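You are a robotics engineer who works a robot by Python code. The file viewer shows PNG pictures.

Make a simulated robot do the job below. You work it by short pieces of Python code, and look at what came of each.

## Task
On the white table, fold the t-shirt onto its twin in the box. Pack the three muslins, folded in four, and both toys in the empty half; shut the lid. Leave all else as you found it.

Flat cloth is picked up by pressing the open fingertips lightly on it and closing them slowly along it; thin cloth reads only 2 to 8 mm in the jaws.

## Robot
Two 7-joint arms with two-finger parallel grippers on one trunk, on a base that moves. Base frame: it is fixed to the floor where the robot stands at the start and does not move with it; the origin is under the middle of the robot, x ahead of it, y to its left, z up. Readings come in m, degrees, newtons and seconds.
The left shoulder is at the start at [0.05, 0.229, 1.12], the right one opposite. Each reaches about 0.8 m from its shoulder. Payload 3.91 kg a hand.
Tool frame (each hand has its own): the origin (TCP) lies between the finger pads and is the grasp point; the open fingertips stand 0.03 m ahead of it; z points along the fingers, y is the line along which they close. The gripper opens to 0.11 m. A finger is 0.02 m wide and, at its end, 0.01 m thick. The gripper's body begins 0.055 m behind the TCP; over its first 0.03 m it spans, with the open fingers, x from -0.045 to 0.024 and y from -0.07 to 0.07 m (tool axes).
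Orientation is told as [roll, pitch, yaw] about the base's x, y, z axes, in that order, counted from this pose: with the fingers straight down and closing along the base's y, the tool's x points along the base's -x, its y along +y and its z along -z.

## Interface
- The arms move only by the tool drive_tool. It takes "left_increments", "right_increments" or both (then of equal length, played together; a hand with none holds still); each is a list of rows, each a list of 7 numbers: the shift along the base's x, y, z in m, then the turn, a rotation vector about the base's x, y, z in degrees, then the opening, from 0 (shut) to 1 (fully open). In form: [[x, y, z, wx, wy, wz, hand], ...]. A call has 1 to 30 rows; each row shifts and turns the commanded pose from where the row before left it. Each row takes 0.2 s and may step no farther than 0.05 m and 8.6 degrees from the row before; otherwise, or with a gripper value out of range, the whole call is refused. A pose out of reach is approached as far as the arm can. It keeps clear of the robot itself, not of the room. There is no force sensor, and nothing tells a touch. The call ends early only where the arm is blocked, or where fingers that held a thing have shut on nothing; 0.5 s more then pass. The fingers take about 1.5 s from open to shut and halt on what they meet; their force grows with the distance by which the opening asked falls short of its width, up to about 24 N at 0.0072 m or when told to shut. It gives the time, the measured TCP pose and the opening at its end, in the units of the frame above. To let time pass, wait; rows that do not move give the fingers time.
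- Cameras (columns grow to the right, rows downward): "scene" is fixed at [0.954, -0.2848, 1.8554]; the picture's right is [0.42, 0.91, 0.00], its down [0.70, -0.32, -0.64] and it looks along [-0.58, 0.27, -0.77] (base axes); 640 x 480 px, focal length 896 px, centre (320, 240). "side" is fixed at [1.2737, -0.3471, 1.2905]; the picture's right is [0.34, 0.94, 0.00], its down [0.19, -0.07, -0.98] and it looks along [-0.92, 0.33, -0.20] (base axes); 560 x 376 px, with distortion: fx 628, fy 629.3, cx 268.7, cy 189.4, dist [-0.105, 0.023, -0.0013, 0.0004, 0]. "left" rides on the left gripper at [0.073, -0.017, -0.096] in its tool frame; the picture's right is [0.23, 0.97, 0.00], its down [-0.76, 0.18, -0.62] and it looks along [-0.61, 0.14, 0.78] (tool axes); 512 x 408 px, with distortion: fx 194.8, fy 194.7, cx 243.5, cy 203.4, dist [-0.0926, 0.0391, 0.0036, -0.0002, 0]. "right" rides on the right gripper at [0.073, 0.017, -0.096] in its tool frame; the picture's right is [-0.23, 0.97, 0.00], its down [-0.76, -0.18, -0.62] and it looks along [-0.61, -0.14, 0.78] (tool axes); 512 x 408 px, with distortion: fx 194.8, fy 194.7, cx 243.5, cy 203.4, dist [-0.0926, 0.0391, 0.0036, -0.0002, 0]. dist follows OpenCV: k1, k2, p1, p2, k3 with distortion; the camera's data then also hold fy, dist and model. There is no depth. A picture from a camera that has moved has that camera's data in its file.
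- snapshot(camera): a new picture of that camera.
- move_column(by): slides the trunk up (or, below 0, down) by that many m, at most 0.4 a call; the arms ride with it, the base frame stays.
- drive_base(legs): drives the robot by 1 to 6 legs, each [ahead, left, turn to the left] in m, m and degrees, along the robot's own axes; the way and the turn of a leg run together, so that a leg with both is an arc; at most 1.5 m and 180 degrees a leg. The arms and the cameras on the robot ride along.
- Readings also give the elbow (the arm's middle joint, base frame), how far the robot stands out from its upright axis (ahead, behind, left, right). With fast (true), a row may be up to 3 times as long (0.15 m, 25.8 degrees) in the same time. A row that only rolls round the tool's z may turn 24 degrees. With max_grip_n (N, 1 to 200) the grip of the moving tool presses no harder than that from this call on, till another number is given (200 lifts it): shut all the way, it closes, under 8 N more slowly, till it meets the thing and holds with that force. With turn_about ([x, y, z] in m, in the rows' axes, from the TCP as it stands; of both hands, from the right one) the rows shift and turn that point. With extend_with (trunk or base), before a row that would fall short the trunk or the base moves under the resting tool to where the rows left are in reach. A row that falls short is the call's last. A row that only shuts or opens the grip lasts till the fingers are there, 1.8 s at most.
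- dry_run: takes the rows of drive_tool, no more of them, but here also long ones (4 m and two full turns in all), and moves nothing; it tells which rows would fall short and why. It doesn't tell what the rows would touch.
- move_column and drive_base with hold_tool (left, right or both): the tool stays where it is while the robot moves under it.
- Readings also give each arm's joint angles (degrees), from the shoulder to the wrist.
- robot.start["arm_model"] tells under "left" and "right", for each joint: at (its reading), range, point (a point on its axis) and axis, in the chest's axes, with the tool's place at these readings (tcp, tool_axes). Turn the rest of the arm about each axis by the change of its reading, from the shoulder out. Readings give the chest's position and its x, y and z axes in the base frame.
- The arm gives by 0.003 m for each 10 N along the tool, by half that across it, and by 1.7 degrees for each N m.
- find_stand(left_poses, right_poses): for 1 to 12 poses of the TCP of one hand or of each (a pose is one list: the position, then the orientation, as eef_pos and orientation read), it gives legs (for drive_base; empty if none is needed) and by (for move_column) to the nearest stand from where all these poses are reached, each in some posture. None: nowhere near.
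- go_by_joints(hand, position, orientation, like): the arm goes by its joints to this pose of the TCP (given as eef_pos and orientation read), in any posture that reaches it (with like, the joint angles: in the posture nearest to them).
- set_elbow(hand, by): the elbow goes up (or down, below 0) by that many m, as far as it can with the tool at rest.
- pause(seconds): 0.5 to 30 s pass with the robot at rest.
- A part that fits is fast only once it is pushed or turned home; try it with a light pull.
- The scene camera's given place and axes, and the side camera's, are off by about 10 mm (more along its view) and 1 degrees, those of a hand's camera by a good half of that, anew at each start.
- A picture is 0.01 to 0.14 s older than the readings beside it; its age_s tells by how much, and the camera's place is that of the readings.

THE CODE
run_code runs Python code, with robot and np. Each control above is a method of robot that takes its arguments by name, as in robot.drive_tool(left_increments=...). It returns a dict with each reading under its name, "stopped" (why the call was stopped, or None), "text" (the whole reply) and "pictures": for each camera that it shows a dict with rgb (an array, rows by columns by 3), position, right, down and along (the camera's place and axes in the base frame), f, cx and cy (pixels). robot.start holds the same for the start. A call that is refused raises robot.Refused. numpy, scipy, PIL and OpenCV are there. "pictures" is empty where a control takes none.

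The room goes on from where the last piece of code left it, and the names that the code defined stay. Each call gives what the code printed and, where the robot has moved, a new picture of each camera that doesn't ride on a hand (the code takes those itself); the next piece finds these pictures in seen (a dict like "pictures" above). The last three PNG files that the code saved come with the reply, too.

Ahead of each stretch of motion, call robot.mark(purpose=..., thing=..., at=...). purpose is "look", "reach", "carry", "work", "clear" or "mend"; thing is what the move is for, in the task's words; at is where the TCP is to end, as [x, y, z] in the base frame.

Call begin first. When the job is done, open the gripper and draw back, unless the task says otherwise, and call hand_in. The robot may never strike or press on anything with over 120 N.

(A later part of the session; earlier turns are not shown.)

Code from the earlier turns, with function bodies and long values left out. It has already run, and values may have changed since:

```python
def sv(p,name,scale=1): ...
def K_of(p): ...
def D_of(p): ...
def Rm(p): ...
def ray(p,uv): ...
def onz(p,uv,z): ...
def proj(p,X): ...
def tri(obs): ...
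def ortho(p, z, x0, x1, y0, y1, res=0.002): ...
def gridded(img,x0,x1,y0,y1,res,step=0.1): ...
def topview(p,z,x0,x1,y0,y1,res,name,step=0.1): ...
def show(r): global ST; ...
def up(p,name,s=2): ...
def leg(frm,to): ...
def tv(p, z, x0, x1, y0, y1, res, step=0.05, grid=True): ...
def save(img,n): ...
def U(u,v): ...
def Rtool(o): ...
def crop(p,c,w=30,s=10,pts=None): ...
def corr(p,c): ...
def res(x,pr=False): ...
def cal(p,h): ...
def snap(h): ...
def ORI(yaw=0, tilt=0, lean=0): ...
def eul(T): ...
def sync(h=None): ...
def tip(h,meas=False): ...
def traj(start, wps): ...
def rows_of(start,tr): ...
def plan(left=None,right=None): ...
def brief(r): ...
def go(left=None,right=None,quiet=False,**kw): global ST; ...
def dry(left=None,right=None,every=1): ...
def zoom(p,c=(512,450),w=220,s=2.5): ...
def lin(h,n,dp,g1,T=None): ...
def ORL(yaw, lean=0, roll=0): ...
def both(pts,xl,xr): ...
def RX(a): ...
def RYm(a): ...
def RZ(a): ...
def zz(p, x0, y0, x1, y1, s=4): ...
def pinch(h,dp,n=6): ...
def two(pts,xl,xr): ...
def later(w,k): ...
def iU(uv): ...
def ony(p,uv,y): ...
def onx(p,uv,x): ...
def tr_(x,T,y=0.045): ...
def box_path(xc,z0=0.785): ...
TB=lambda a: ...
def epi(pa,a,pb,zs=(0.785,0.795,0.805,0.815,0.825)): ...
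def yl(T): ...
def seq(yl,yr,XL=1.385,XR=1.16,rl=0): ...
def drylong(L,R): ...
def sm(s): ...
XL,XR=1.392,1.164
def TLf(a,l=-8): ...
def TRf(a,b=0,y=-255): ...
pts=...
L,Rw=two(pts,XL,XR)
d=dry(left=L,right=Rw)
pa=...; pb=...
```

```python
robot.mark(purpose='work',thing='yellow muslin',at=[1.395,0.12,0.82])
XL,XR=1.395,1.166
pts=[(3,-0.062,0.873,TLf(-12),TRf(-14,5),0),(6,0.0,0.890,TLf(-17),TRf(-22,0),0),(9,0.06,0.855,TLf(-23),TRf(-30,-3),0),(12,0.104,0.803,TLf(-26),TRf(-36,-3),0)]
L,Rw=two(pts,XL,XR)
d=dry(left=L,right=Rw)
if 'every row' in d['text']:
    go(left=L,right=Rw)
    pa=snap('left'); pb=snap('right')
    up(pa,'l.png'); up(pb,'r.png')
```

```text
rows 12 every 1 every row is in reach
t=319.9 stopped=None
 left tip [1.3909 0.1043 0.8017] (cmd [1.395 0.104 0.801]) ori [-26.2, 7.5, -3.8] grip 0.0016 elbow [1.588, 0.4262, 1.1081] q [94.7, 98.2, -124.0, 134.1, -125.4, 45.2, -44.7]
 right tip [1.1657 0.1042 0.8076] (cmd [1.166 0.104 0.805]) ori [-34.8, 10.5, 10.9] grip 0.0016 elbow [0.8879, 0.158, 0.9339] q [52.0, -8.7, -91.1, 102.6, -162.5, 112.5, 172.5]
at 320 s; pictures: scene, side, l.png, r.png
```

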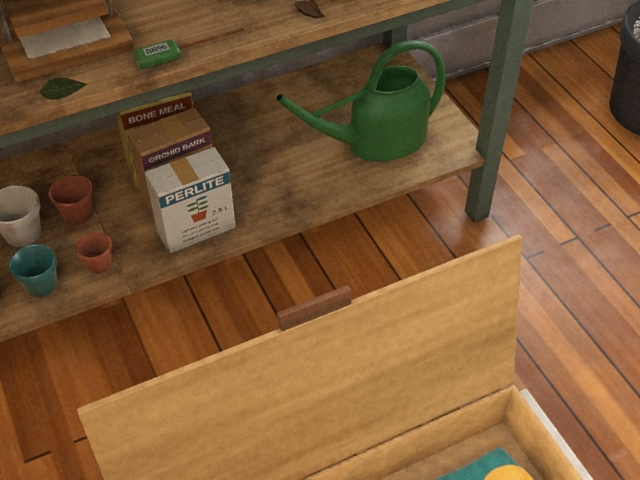

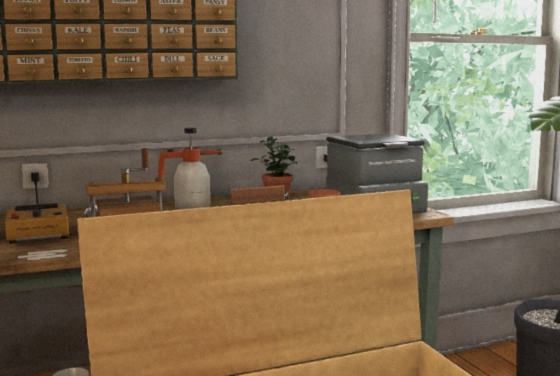

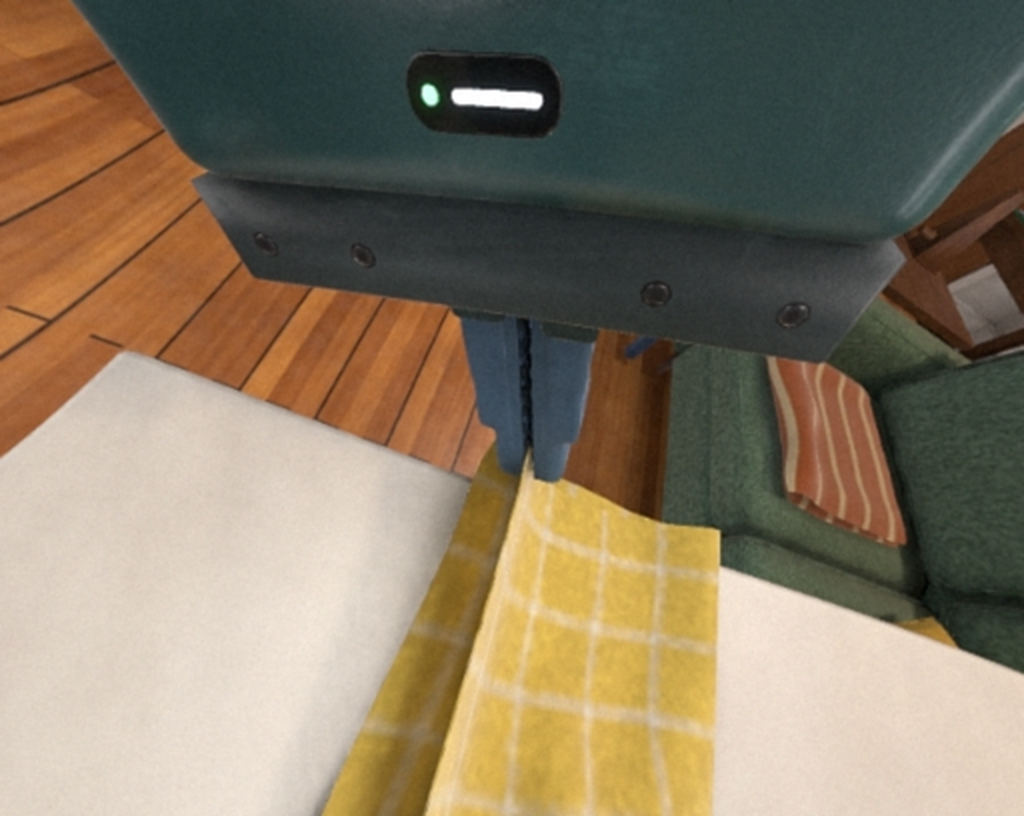

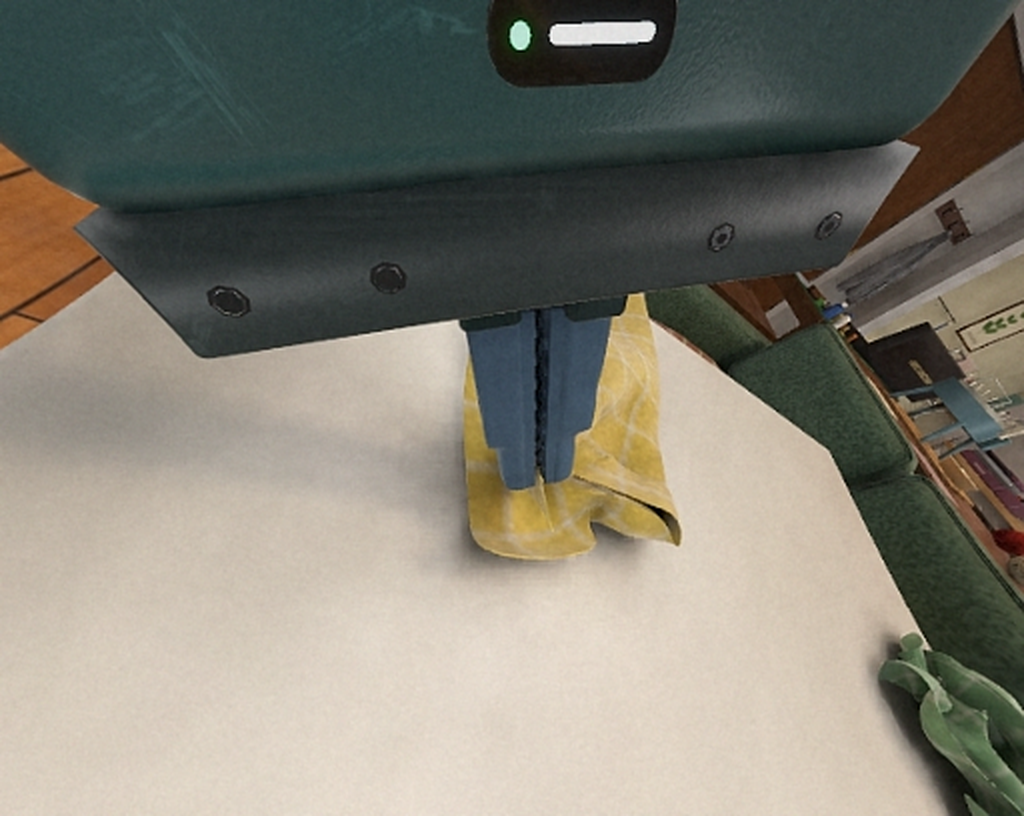

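```python
save(zz(pb,440,380,720,600,4),'a.png'); save(tv(pb,0.785,1.08,1.46,-0.1,0.22,0.0005),'b.png'); save(tv(pa,0.781,1.08,1.46,-0.1,0.22,0.0005),'c.png')
```

```text
at 320 s; pictures: a.png, b.png, c.png
```

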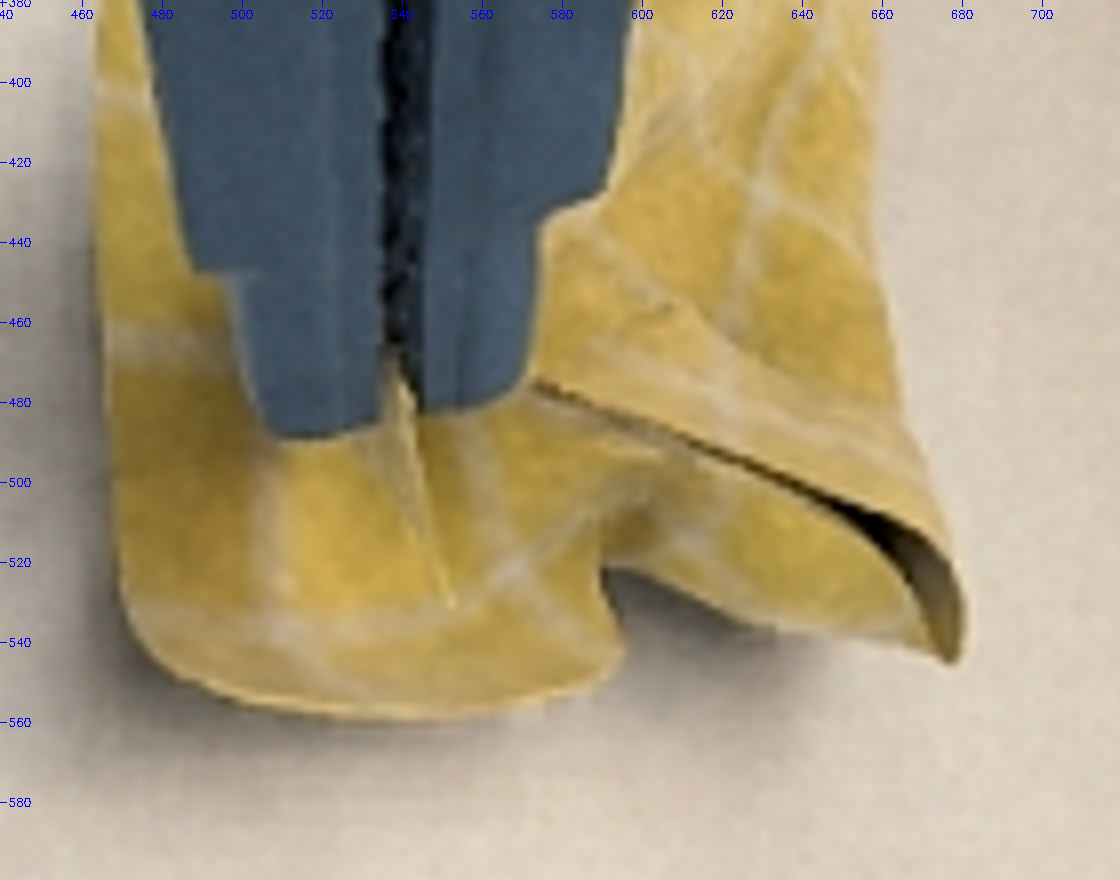

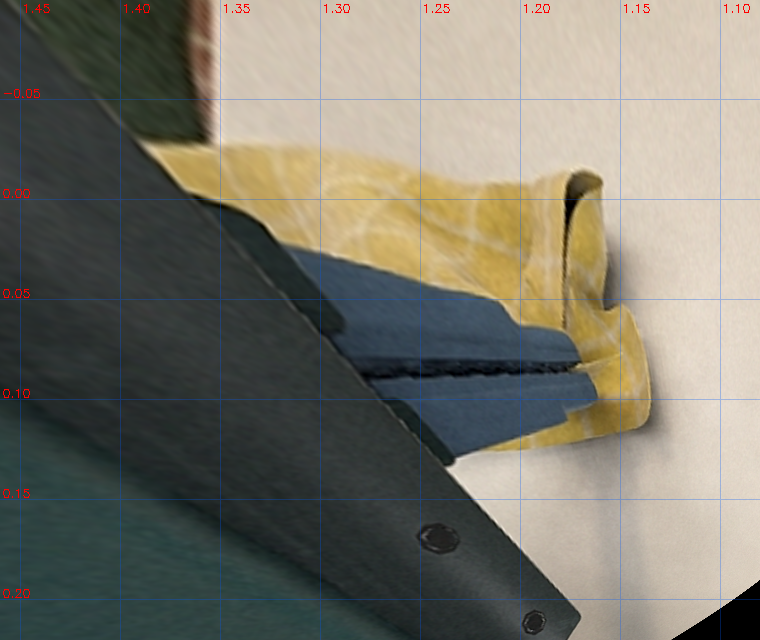

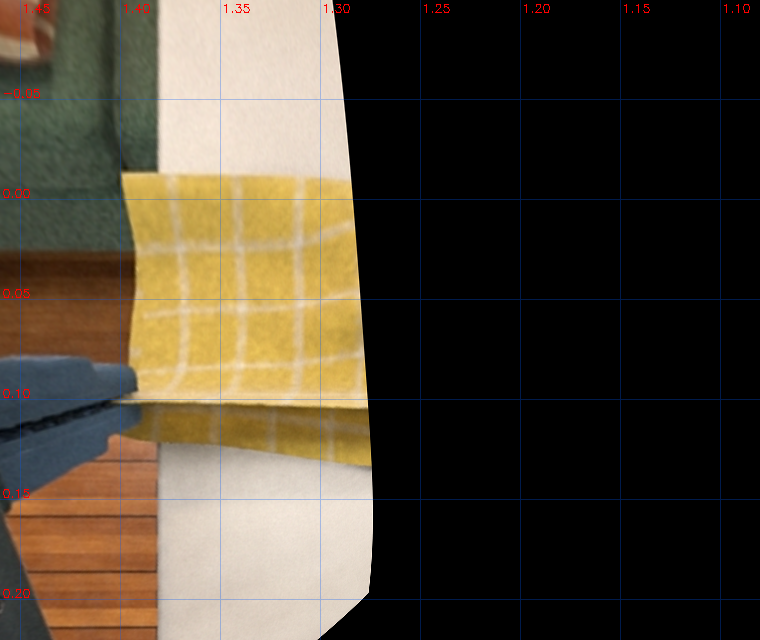

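```python
robot.mark(purpose='clear',thing='yellow muslin',at=[1.40,0.09,0.90])
L=[(2,[1.394,0.110,0.792],None,0.0),(4,[1.394,0.112,0.7925],None,0.014),(6,[1.395,0.119,0.800],TLf(-20),0.026),(8,[1.396,0.130,0.825],TLf(-8),0.03),(12,[1.39,0.085,0.89],RX(3)@ORL(100,-14),0.045)]
Rw=[(2,[1.166,0.110,0.801],None,0.0),(4,[1.163,0.112,0.8015],None,0.014),(6,[1.158,0.118,0.81],TRf(-33,0,-253),0.026),(8,[1.15,0.13,0.84],TRf(-24,0,-248),0.03),(12,[1.11,0.10,0.92],TRf(-10,0,-228),0.04)]
d=dry(left=L,right=Rw)
if 'every row' in d['text']:
    go(left=L,right=Rw)
    pa=snap('left'); pb=snap('right')
    up(pb,'r.png'); save(tv(pb,0.783,1.08,1.46,-0.1,0.22,0.0005),'b.png'); save(tv(pa,0.781,1.08,1.46,-0.1,0.22,0.0005),'c.png')
```

```text
rows 12 every 1 every row is in reach
t=322.8 stopped=None
 left tip [1.3877 0.0849 0.8912] (cmd [1.39  0.085 0.89 ]) ori [3.3, 13.6, 10.9] grip 0.0448 elbow [1.5851, 0.3452, 1.1268] q [104.7, 83.5, -108.6, 116.4, -78.0, 79.0, -48.6]
 right tip [1.1078 0.1002 0.9226] (cmd [1.11 0.1  0.92]) ori [-7.7, 6.5, 41.5] grip 0.0400 elbow [0.8171, 0.0891, 1.0781] q [81.6, 4.5, -79.4, 109.2, -104.9, 103.9, 149.3]
at 323 s; pictures: scene, side, r.png, b.png, c.png
```

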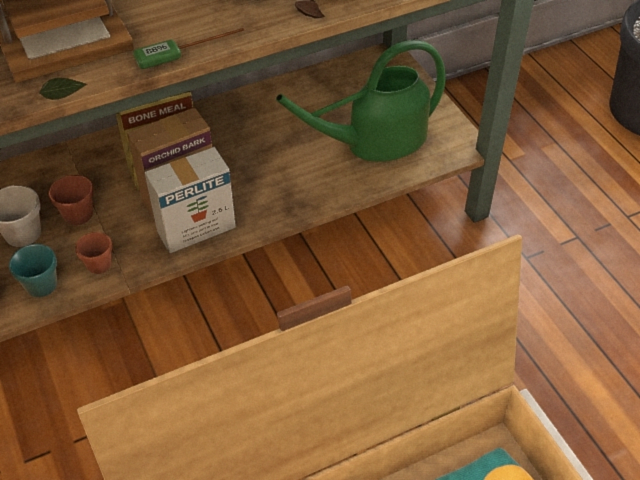

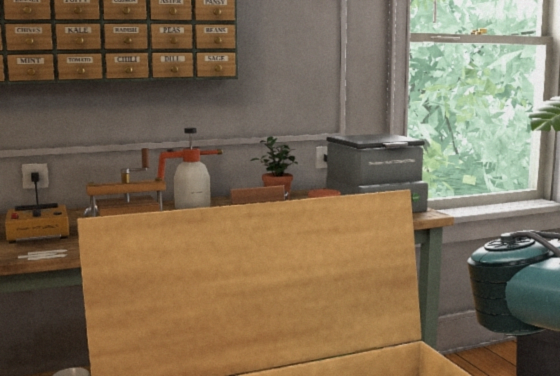

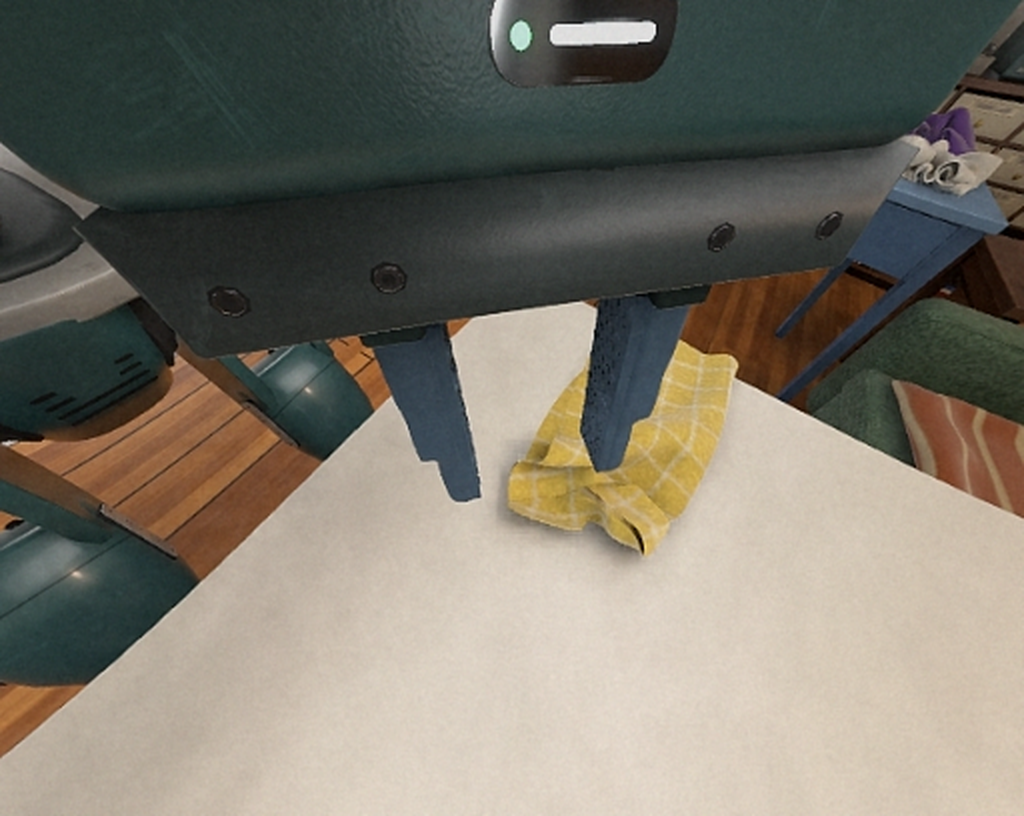

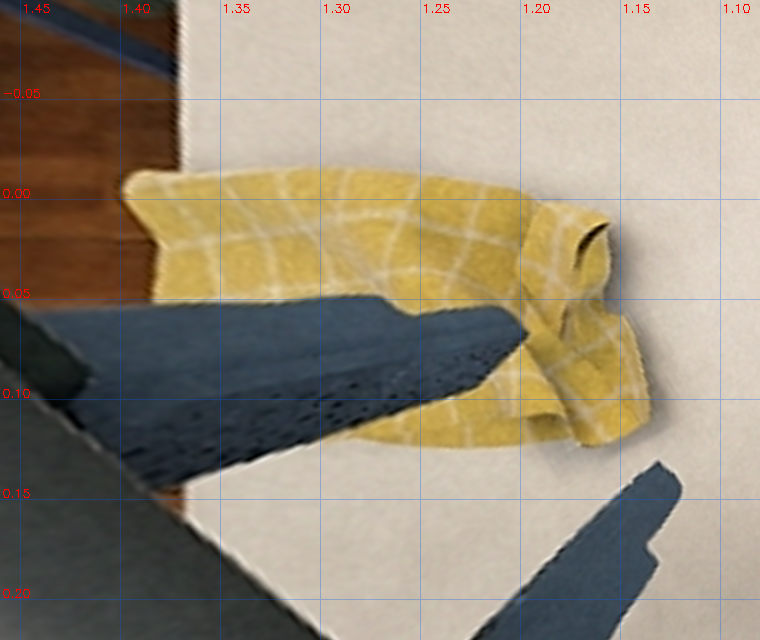

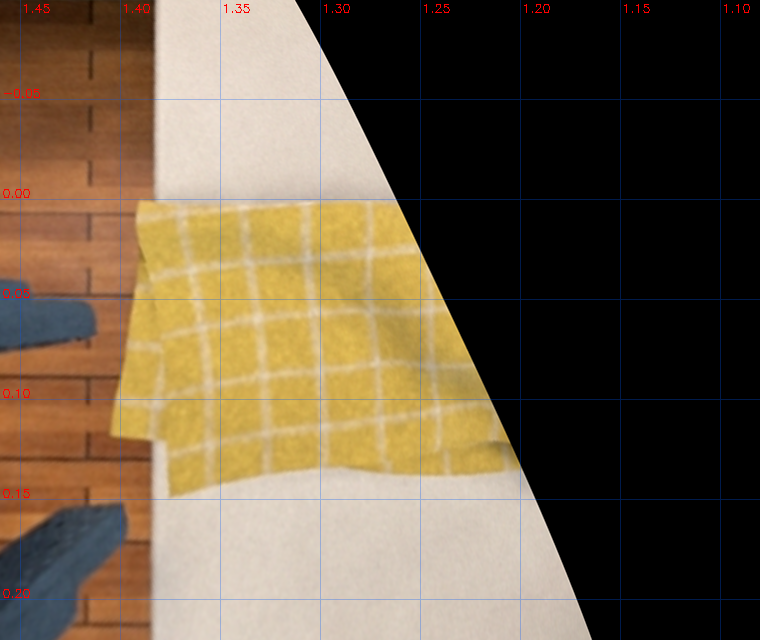

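```python
ims=[snap('right') for _ in range(5)]
pb=dict(ims[0]); pb['rgb']=np.mean([i['rgb'].astype(float) for i in ims],axis=0).astype(np.uint8)
save(zz(pb,490,390,730,580,4.6),'a.png'); up(pa,'l.png')
```

```text
at 323 s; pictures: a.png, l.png
```

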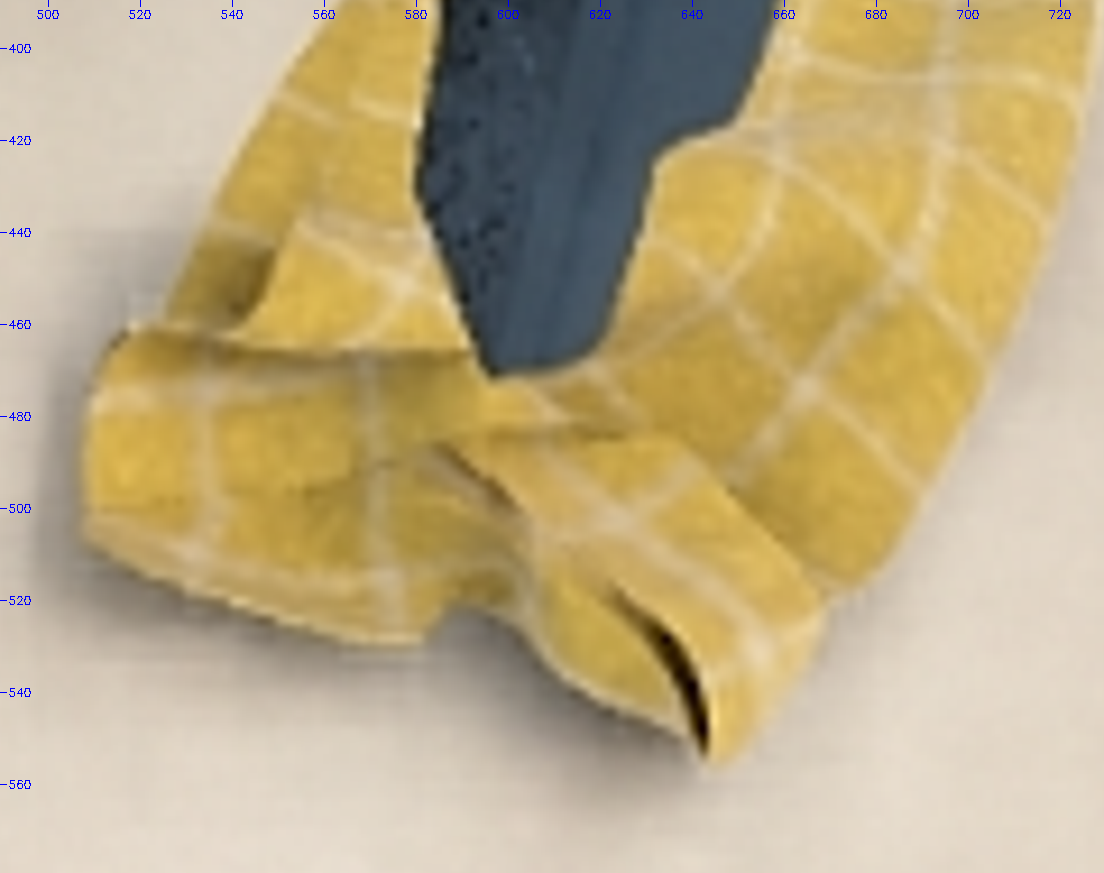

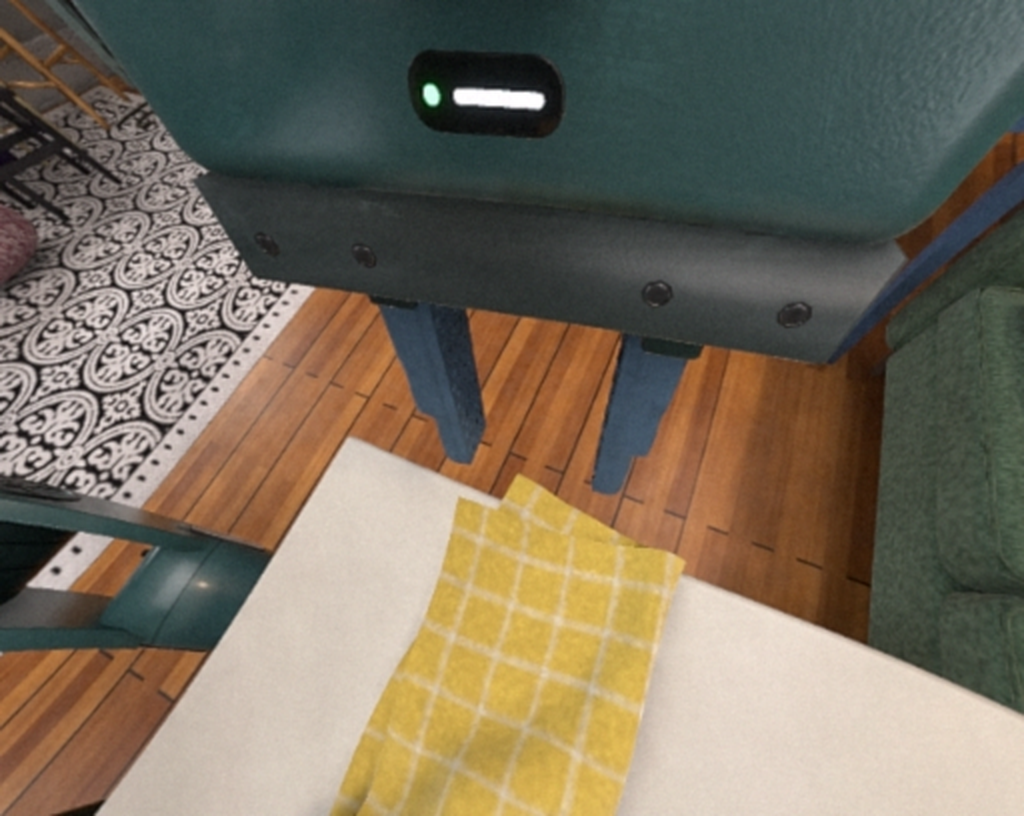

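```python
robot.mark(purpose='look',thing='yellow muslin',at=[1.14,0.10,0.92])
Rw=[(8,[1.135,0.105,0.885],RX(-14)@ORL(-172,0),0.04)]
d=dry(right=Rw)
if 'every row' in d['text']:
    go(right=Rw)
    ims=[snap('right') for _ in range(5)]
    pb2=dict(ims[0]); pb2['rgb']=np.mean([i['rgb'].astype(float) for i in ims],axis=0).astype(np.uint8)
    up(pb2,'r.png'); save(tv(pb2,0.785,1.10,1.32,-0.04,0.16,0.00022,0.02),'a.png')
```

```text
rows 8 every 1 every row is in reach
t=324.8 stopped=None
 left tip [1.3879 0.0849 0.8909] (cmd [1.39  0.085 0.89 ]) ori [3.2, 13.5, 10.8] grip 0.0448 elbow [1.5851, 0.3452, 1.1268] q [104.7, 83.6, -108.6, 116.5, -78.2, 78.8, -48.6]
 right tip [1.1336 0.1049 0.8862] (cmd [1.135 0.105 0.885]) ori [1.8, 13.6, 98.6] grip 0.0400 elbow [0.8399, 0.088, 1.1011] q [86.5, 0.2, -91.0, 107.2, -106.8, 93.9, 98.4]
at 325 s; pictures: scene, side, r.png, a.png
```

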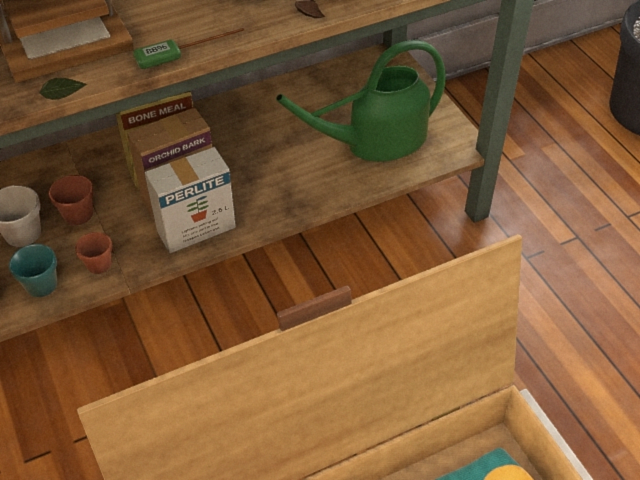

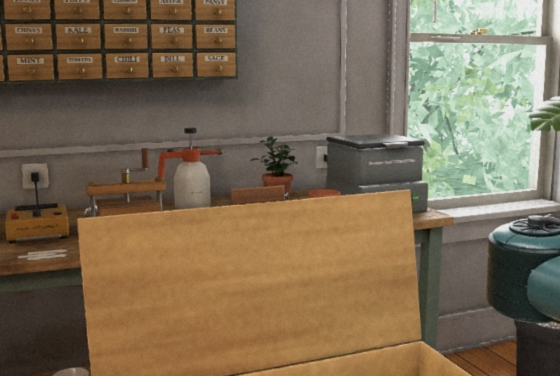

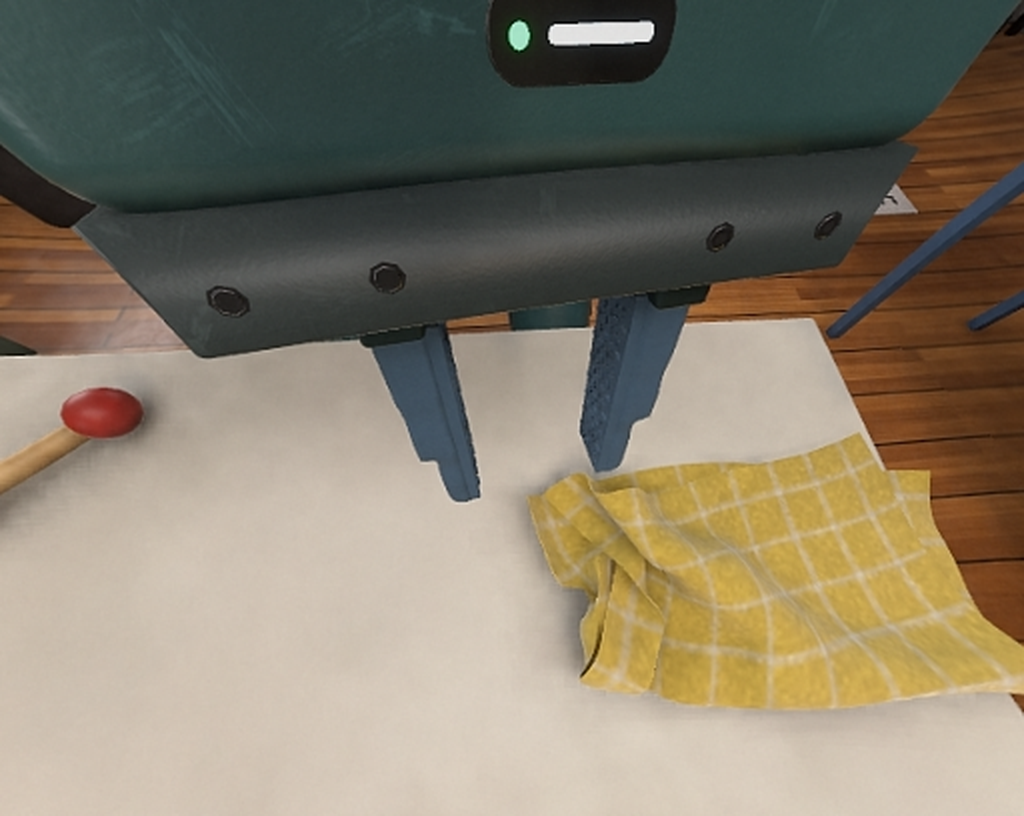

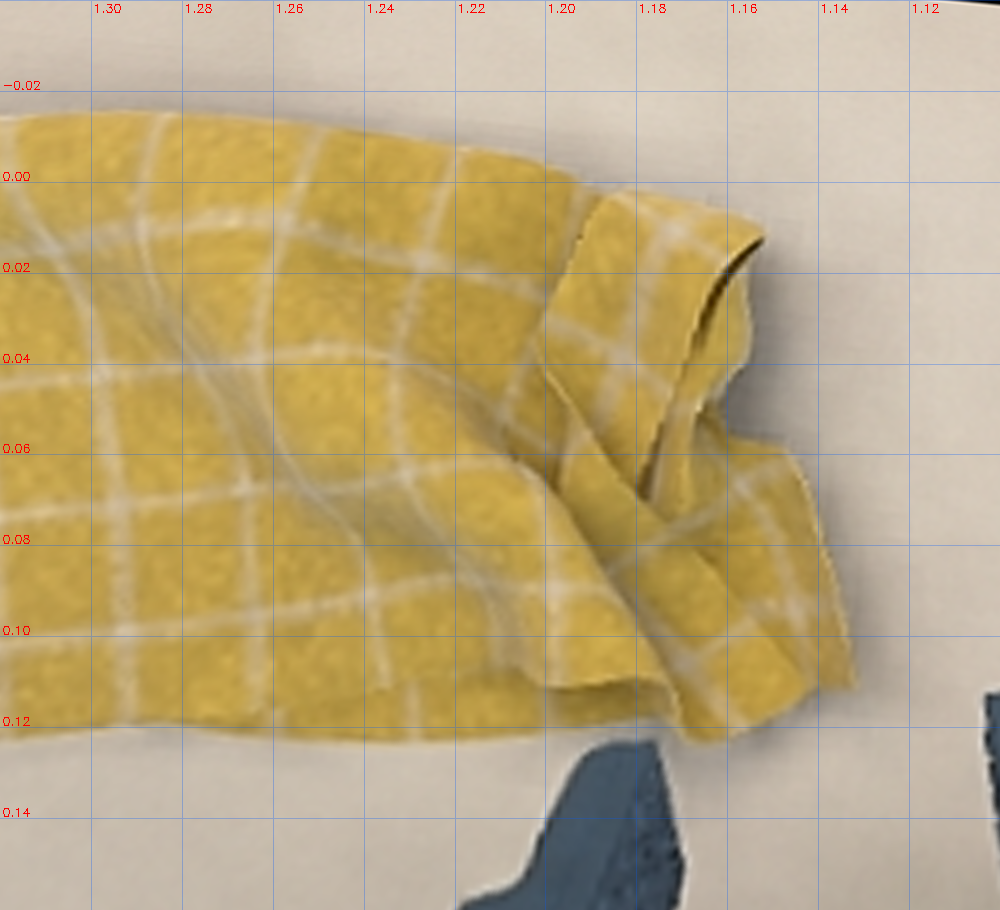

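```python
robot.mark(purpose='mend',thing='yellow muslin',at=[1.14,0.016,0.816])
TLs=ORL(98,0); TRs=ORL(-125,0)
L=[(4,[1.350,0.098,0.81],TLs,0.04),(7,[1.350,0.098,0.7792],TLs,0.04),(8,[1.350,0.098,0.7790],TLs,0.04),(12,[1.371,0.087,0.7790],TLs,0.04)]
Rw=[(6,[1.169,0.026,0.815],TRs,0.0),(8,[1.169,0.023,0.7855],TRs,0.0),(12,[1.141,0.017,0.7845],TRs,0.0)]
L=later(L,1); Rw=[(7,[1.169,0.026,0.81],TRs,0.0),(9,[1.169,0.023,0.7855],TRs,0.0),(13,[1.141,0.017,0.7845],TRs,0.0)]
d=dry(left=L,right=Rw)
if 'every row' in d['text']:
    go(left=L,right=Rw)
    pa=snap('left'); pb=snap('right')
    up(pa,'l.png'); up(pb,'r.png')
```

```text
rows 13 every 1 every row is in reach
t=327.9 stopped=None
 left tip [1.3691 0.0864 0.7801] (cmd [1.371 0.087 0.779]) ori [0.1, 0.0, 7.9] grip 0.0388 elbow [1.5671, 0.283, 1.113] q [90.8, 71.4, -115.1, 118.5, -101.9, 68.6, -32.9]
 right tip [1.1387 0.0172 0.786 ] (cmd [1.141  0.017  0.7845]) ori [0.2, -0.1, 144.9] grip 0.0000 elbow [0.8531, 0.0949, 1.056] q [78.5, -2.2, -96.8, 74.9, -99.7, 81.2, 23.8]
at 328 s; pictures: scene, side, l.png, r.png
```

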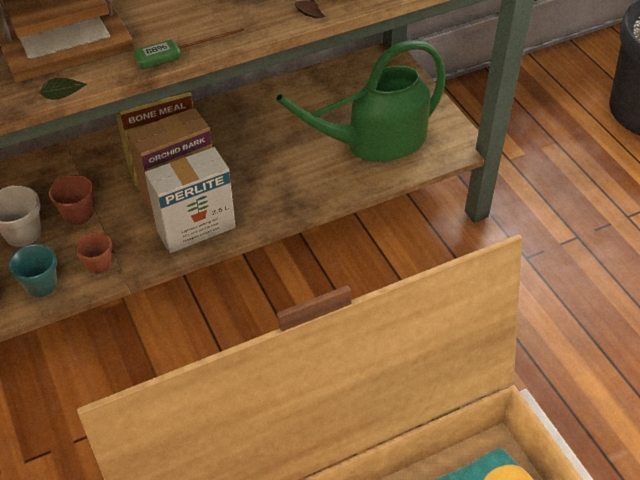

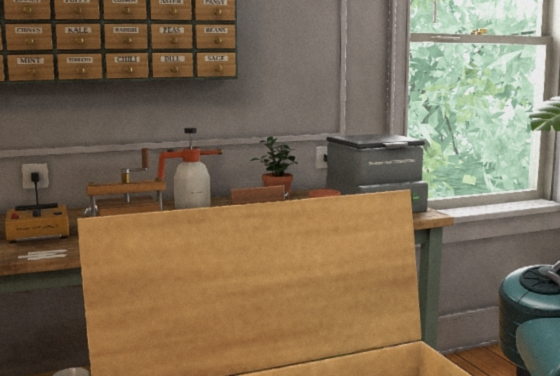

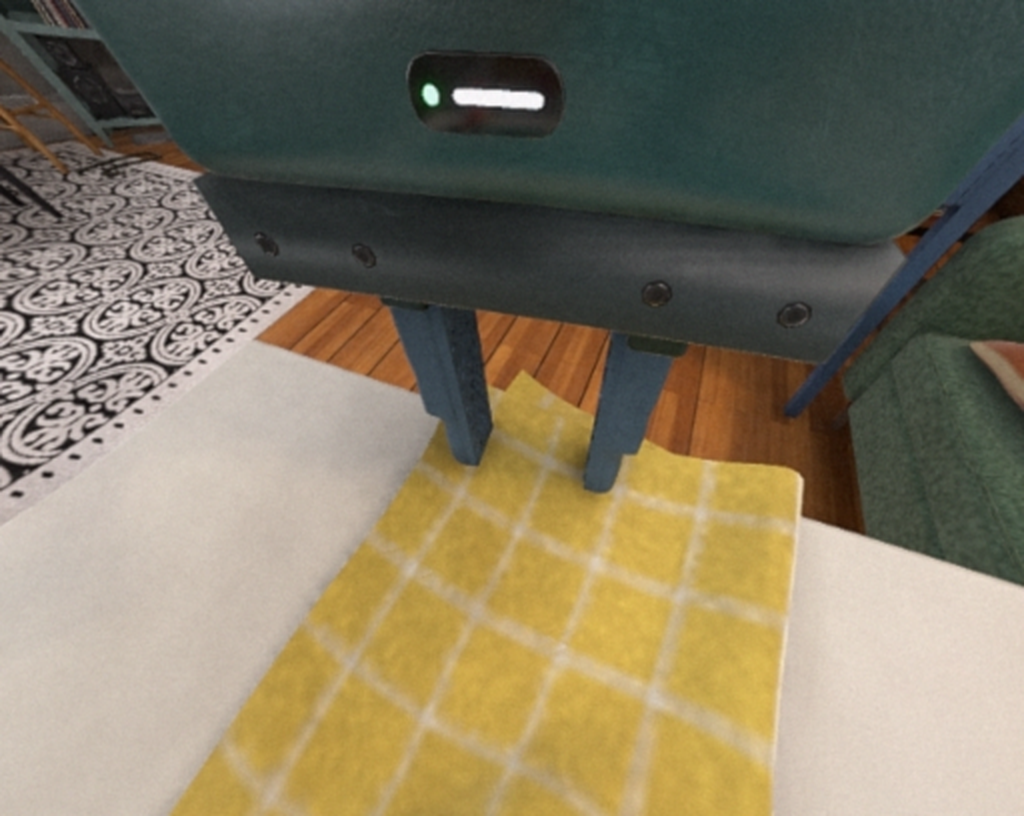

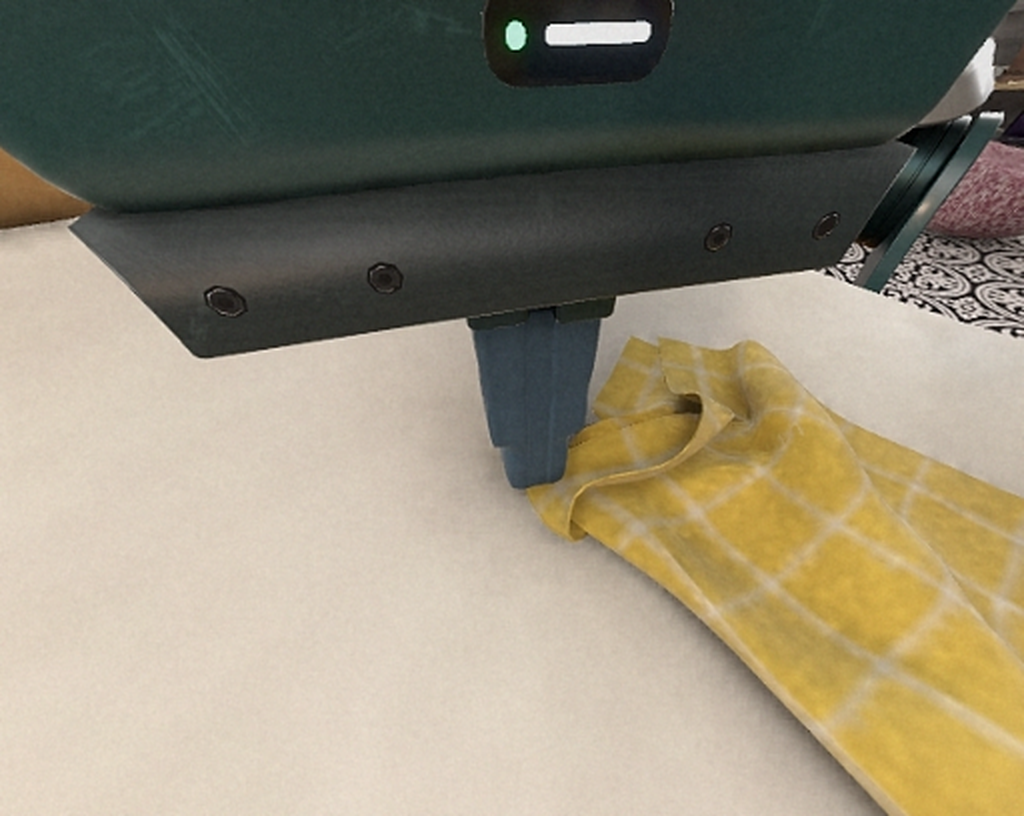

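```python
save(zz(pb,500,320,860,620,3.2),'a.png'); save(tv(pb,0.783,1.10,1.32,-0.04,0.16,0.00022,0.02),'b.png'); save(tv(pa,0.780,1.25,1.45,-0.04,0.18,0.00025,0.02),'c.png')
```

```text
at 328 s; pictures: a.png, b.png, c.png
```

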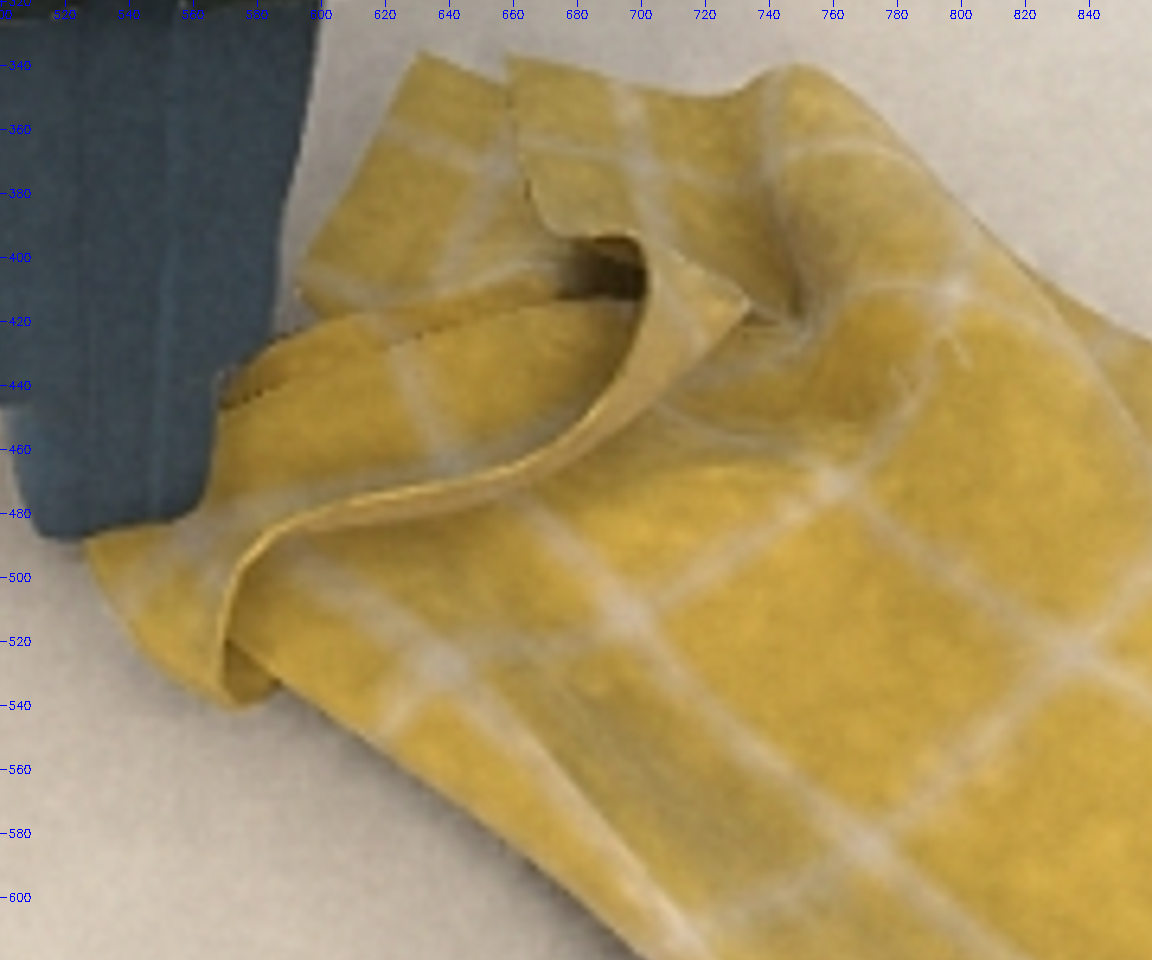

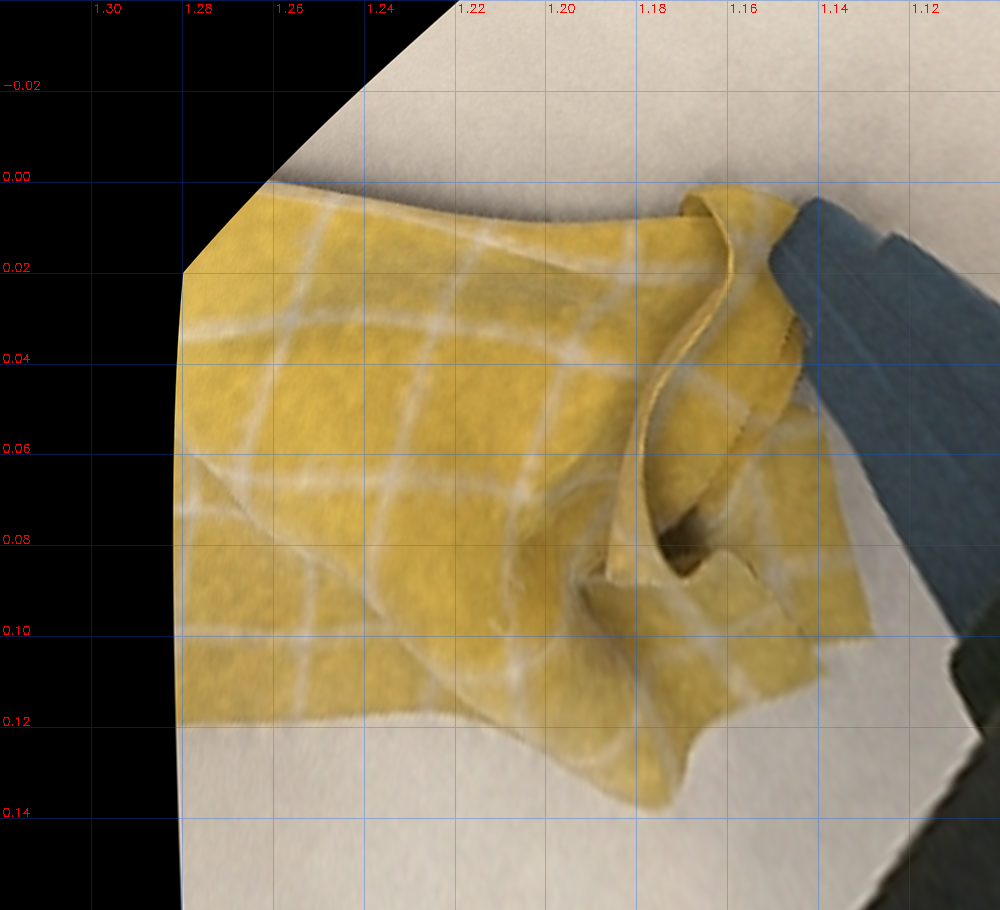

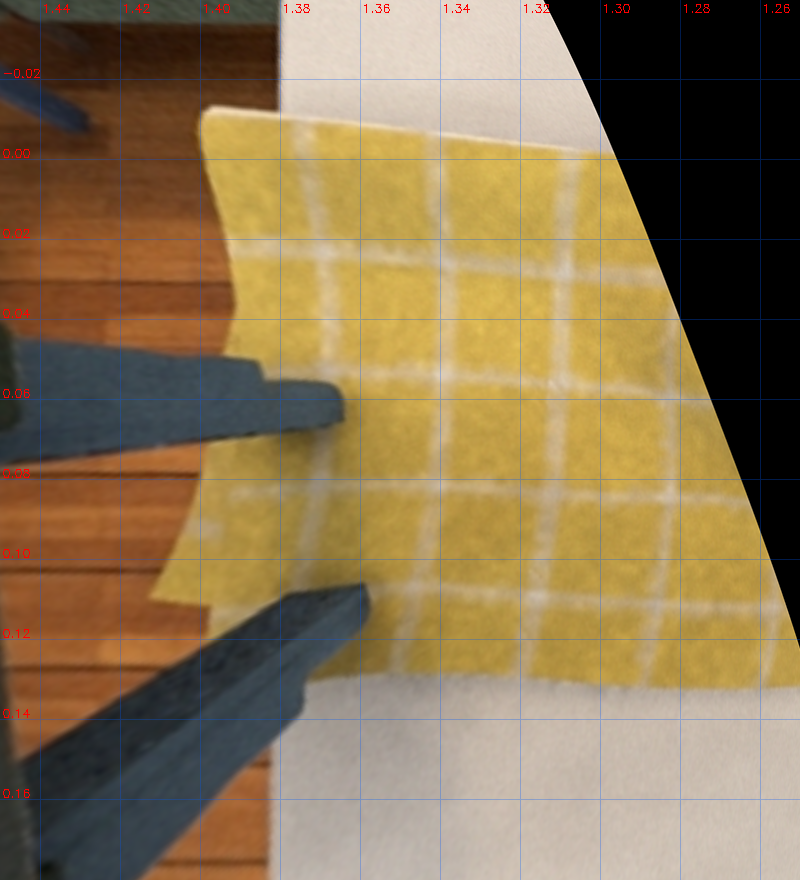

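```python
pb_prev=pb
Rw=[(2,[1.140,0.017,0.805],None,0.01),(6,[1.165,0.025,0.835],ORL(-165,0),0.034)]
d=dry(right=Rw)
if 'every row' in d['text']:
    go(right=Rw)
    pb=snap('right')
    save(zz(pb,400,380,760,700,3.2),'a.png'); save(tv(pb,0.783,1.10,1.32,-0.04,0.16,0.00022,0.02),'b.png')
```

```text
rows 6 every 1 every row is in reach
Traceback (most recent call last):
  File "code133", line 6, in <module>
    go(right=Rw)
    ~~^^^^^^^^^^
  File "code14", line 51, in go
    if not kw.get('fast'): assert ms<=0.05 and mr<=8.6,(k,ms,mr)
                                  ^^^^^^^^^^^^^^^^^^^^
AssertionError: ('right_increments', np.float64(0.012193770106004092), np.float64(11.718742121860082))
at 328 s; pictures: scene, side
```

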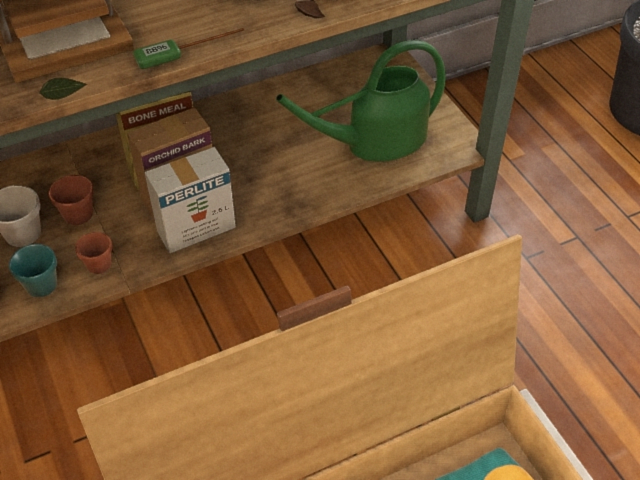

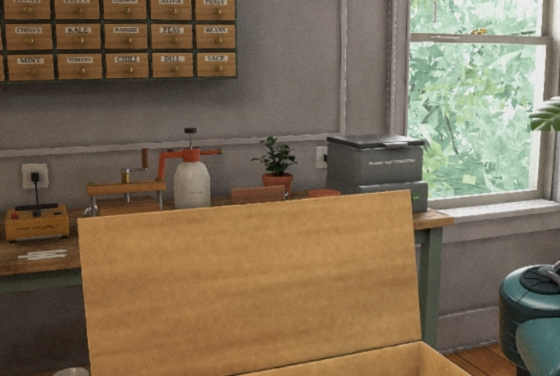

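```python
Rw=[(2,[1.140,0.017,0.805],ORL(-132,0),0.01),(7,[1.165,0.025,0.83],ORL(-165,0),0.034)]
go(right=Rw)
pb=snap('right')
save(zz(pb,400,380,760,700,3.2),'a.png'); save(tv(pb,0.783,1.10,1.32,-0.04,0.16,0.00022,0.02),'b.png')
```

```text
t=329.8 stopped=None
 left tip [1.369  0.0864 0.7801] (cmd [1.371 0.087 0.779]) ori [0.0, 0.0, 7.9] grip 0.0388 elbow [1.567, 0.282, 1.113] q [90.8, 71.4, -115.1, 118.6, -101.9, 68.7, -32.8]
 right tip [1.1634 0.0252 0.8316] (cmd [1.165 0.025 0.83 ]) ori [-0.1, 0.1, 105.1] grip 0.0336 elbow [0.8708, 0.0938, 1.0729] q [81.3, -5.5, -92.1, 74.5, -98.0, 86.3, 65.5]
at 330 s; pictures: scene, side, a.png, b.png
```

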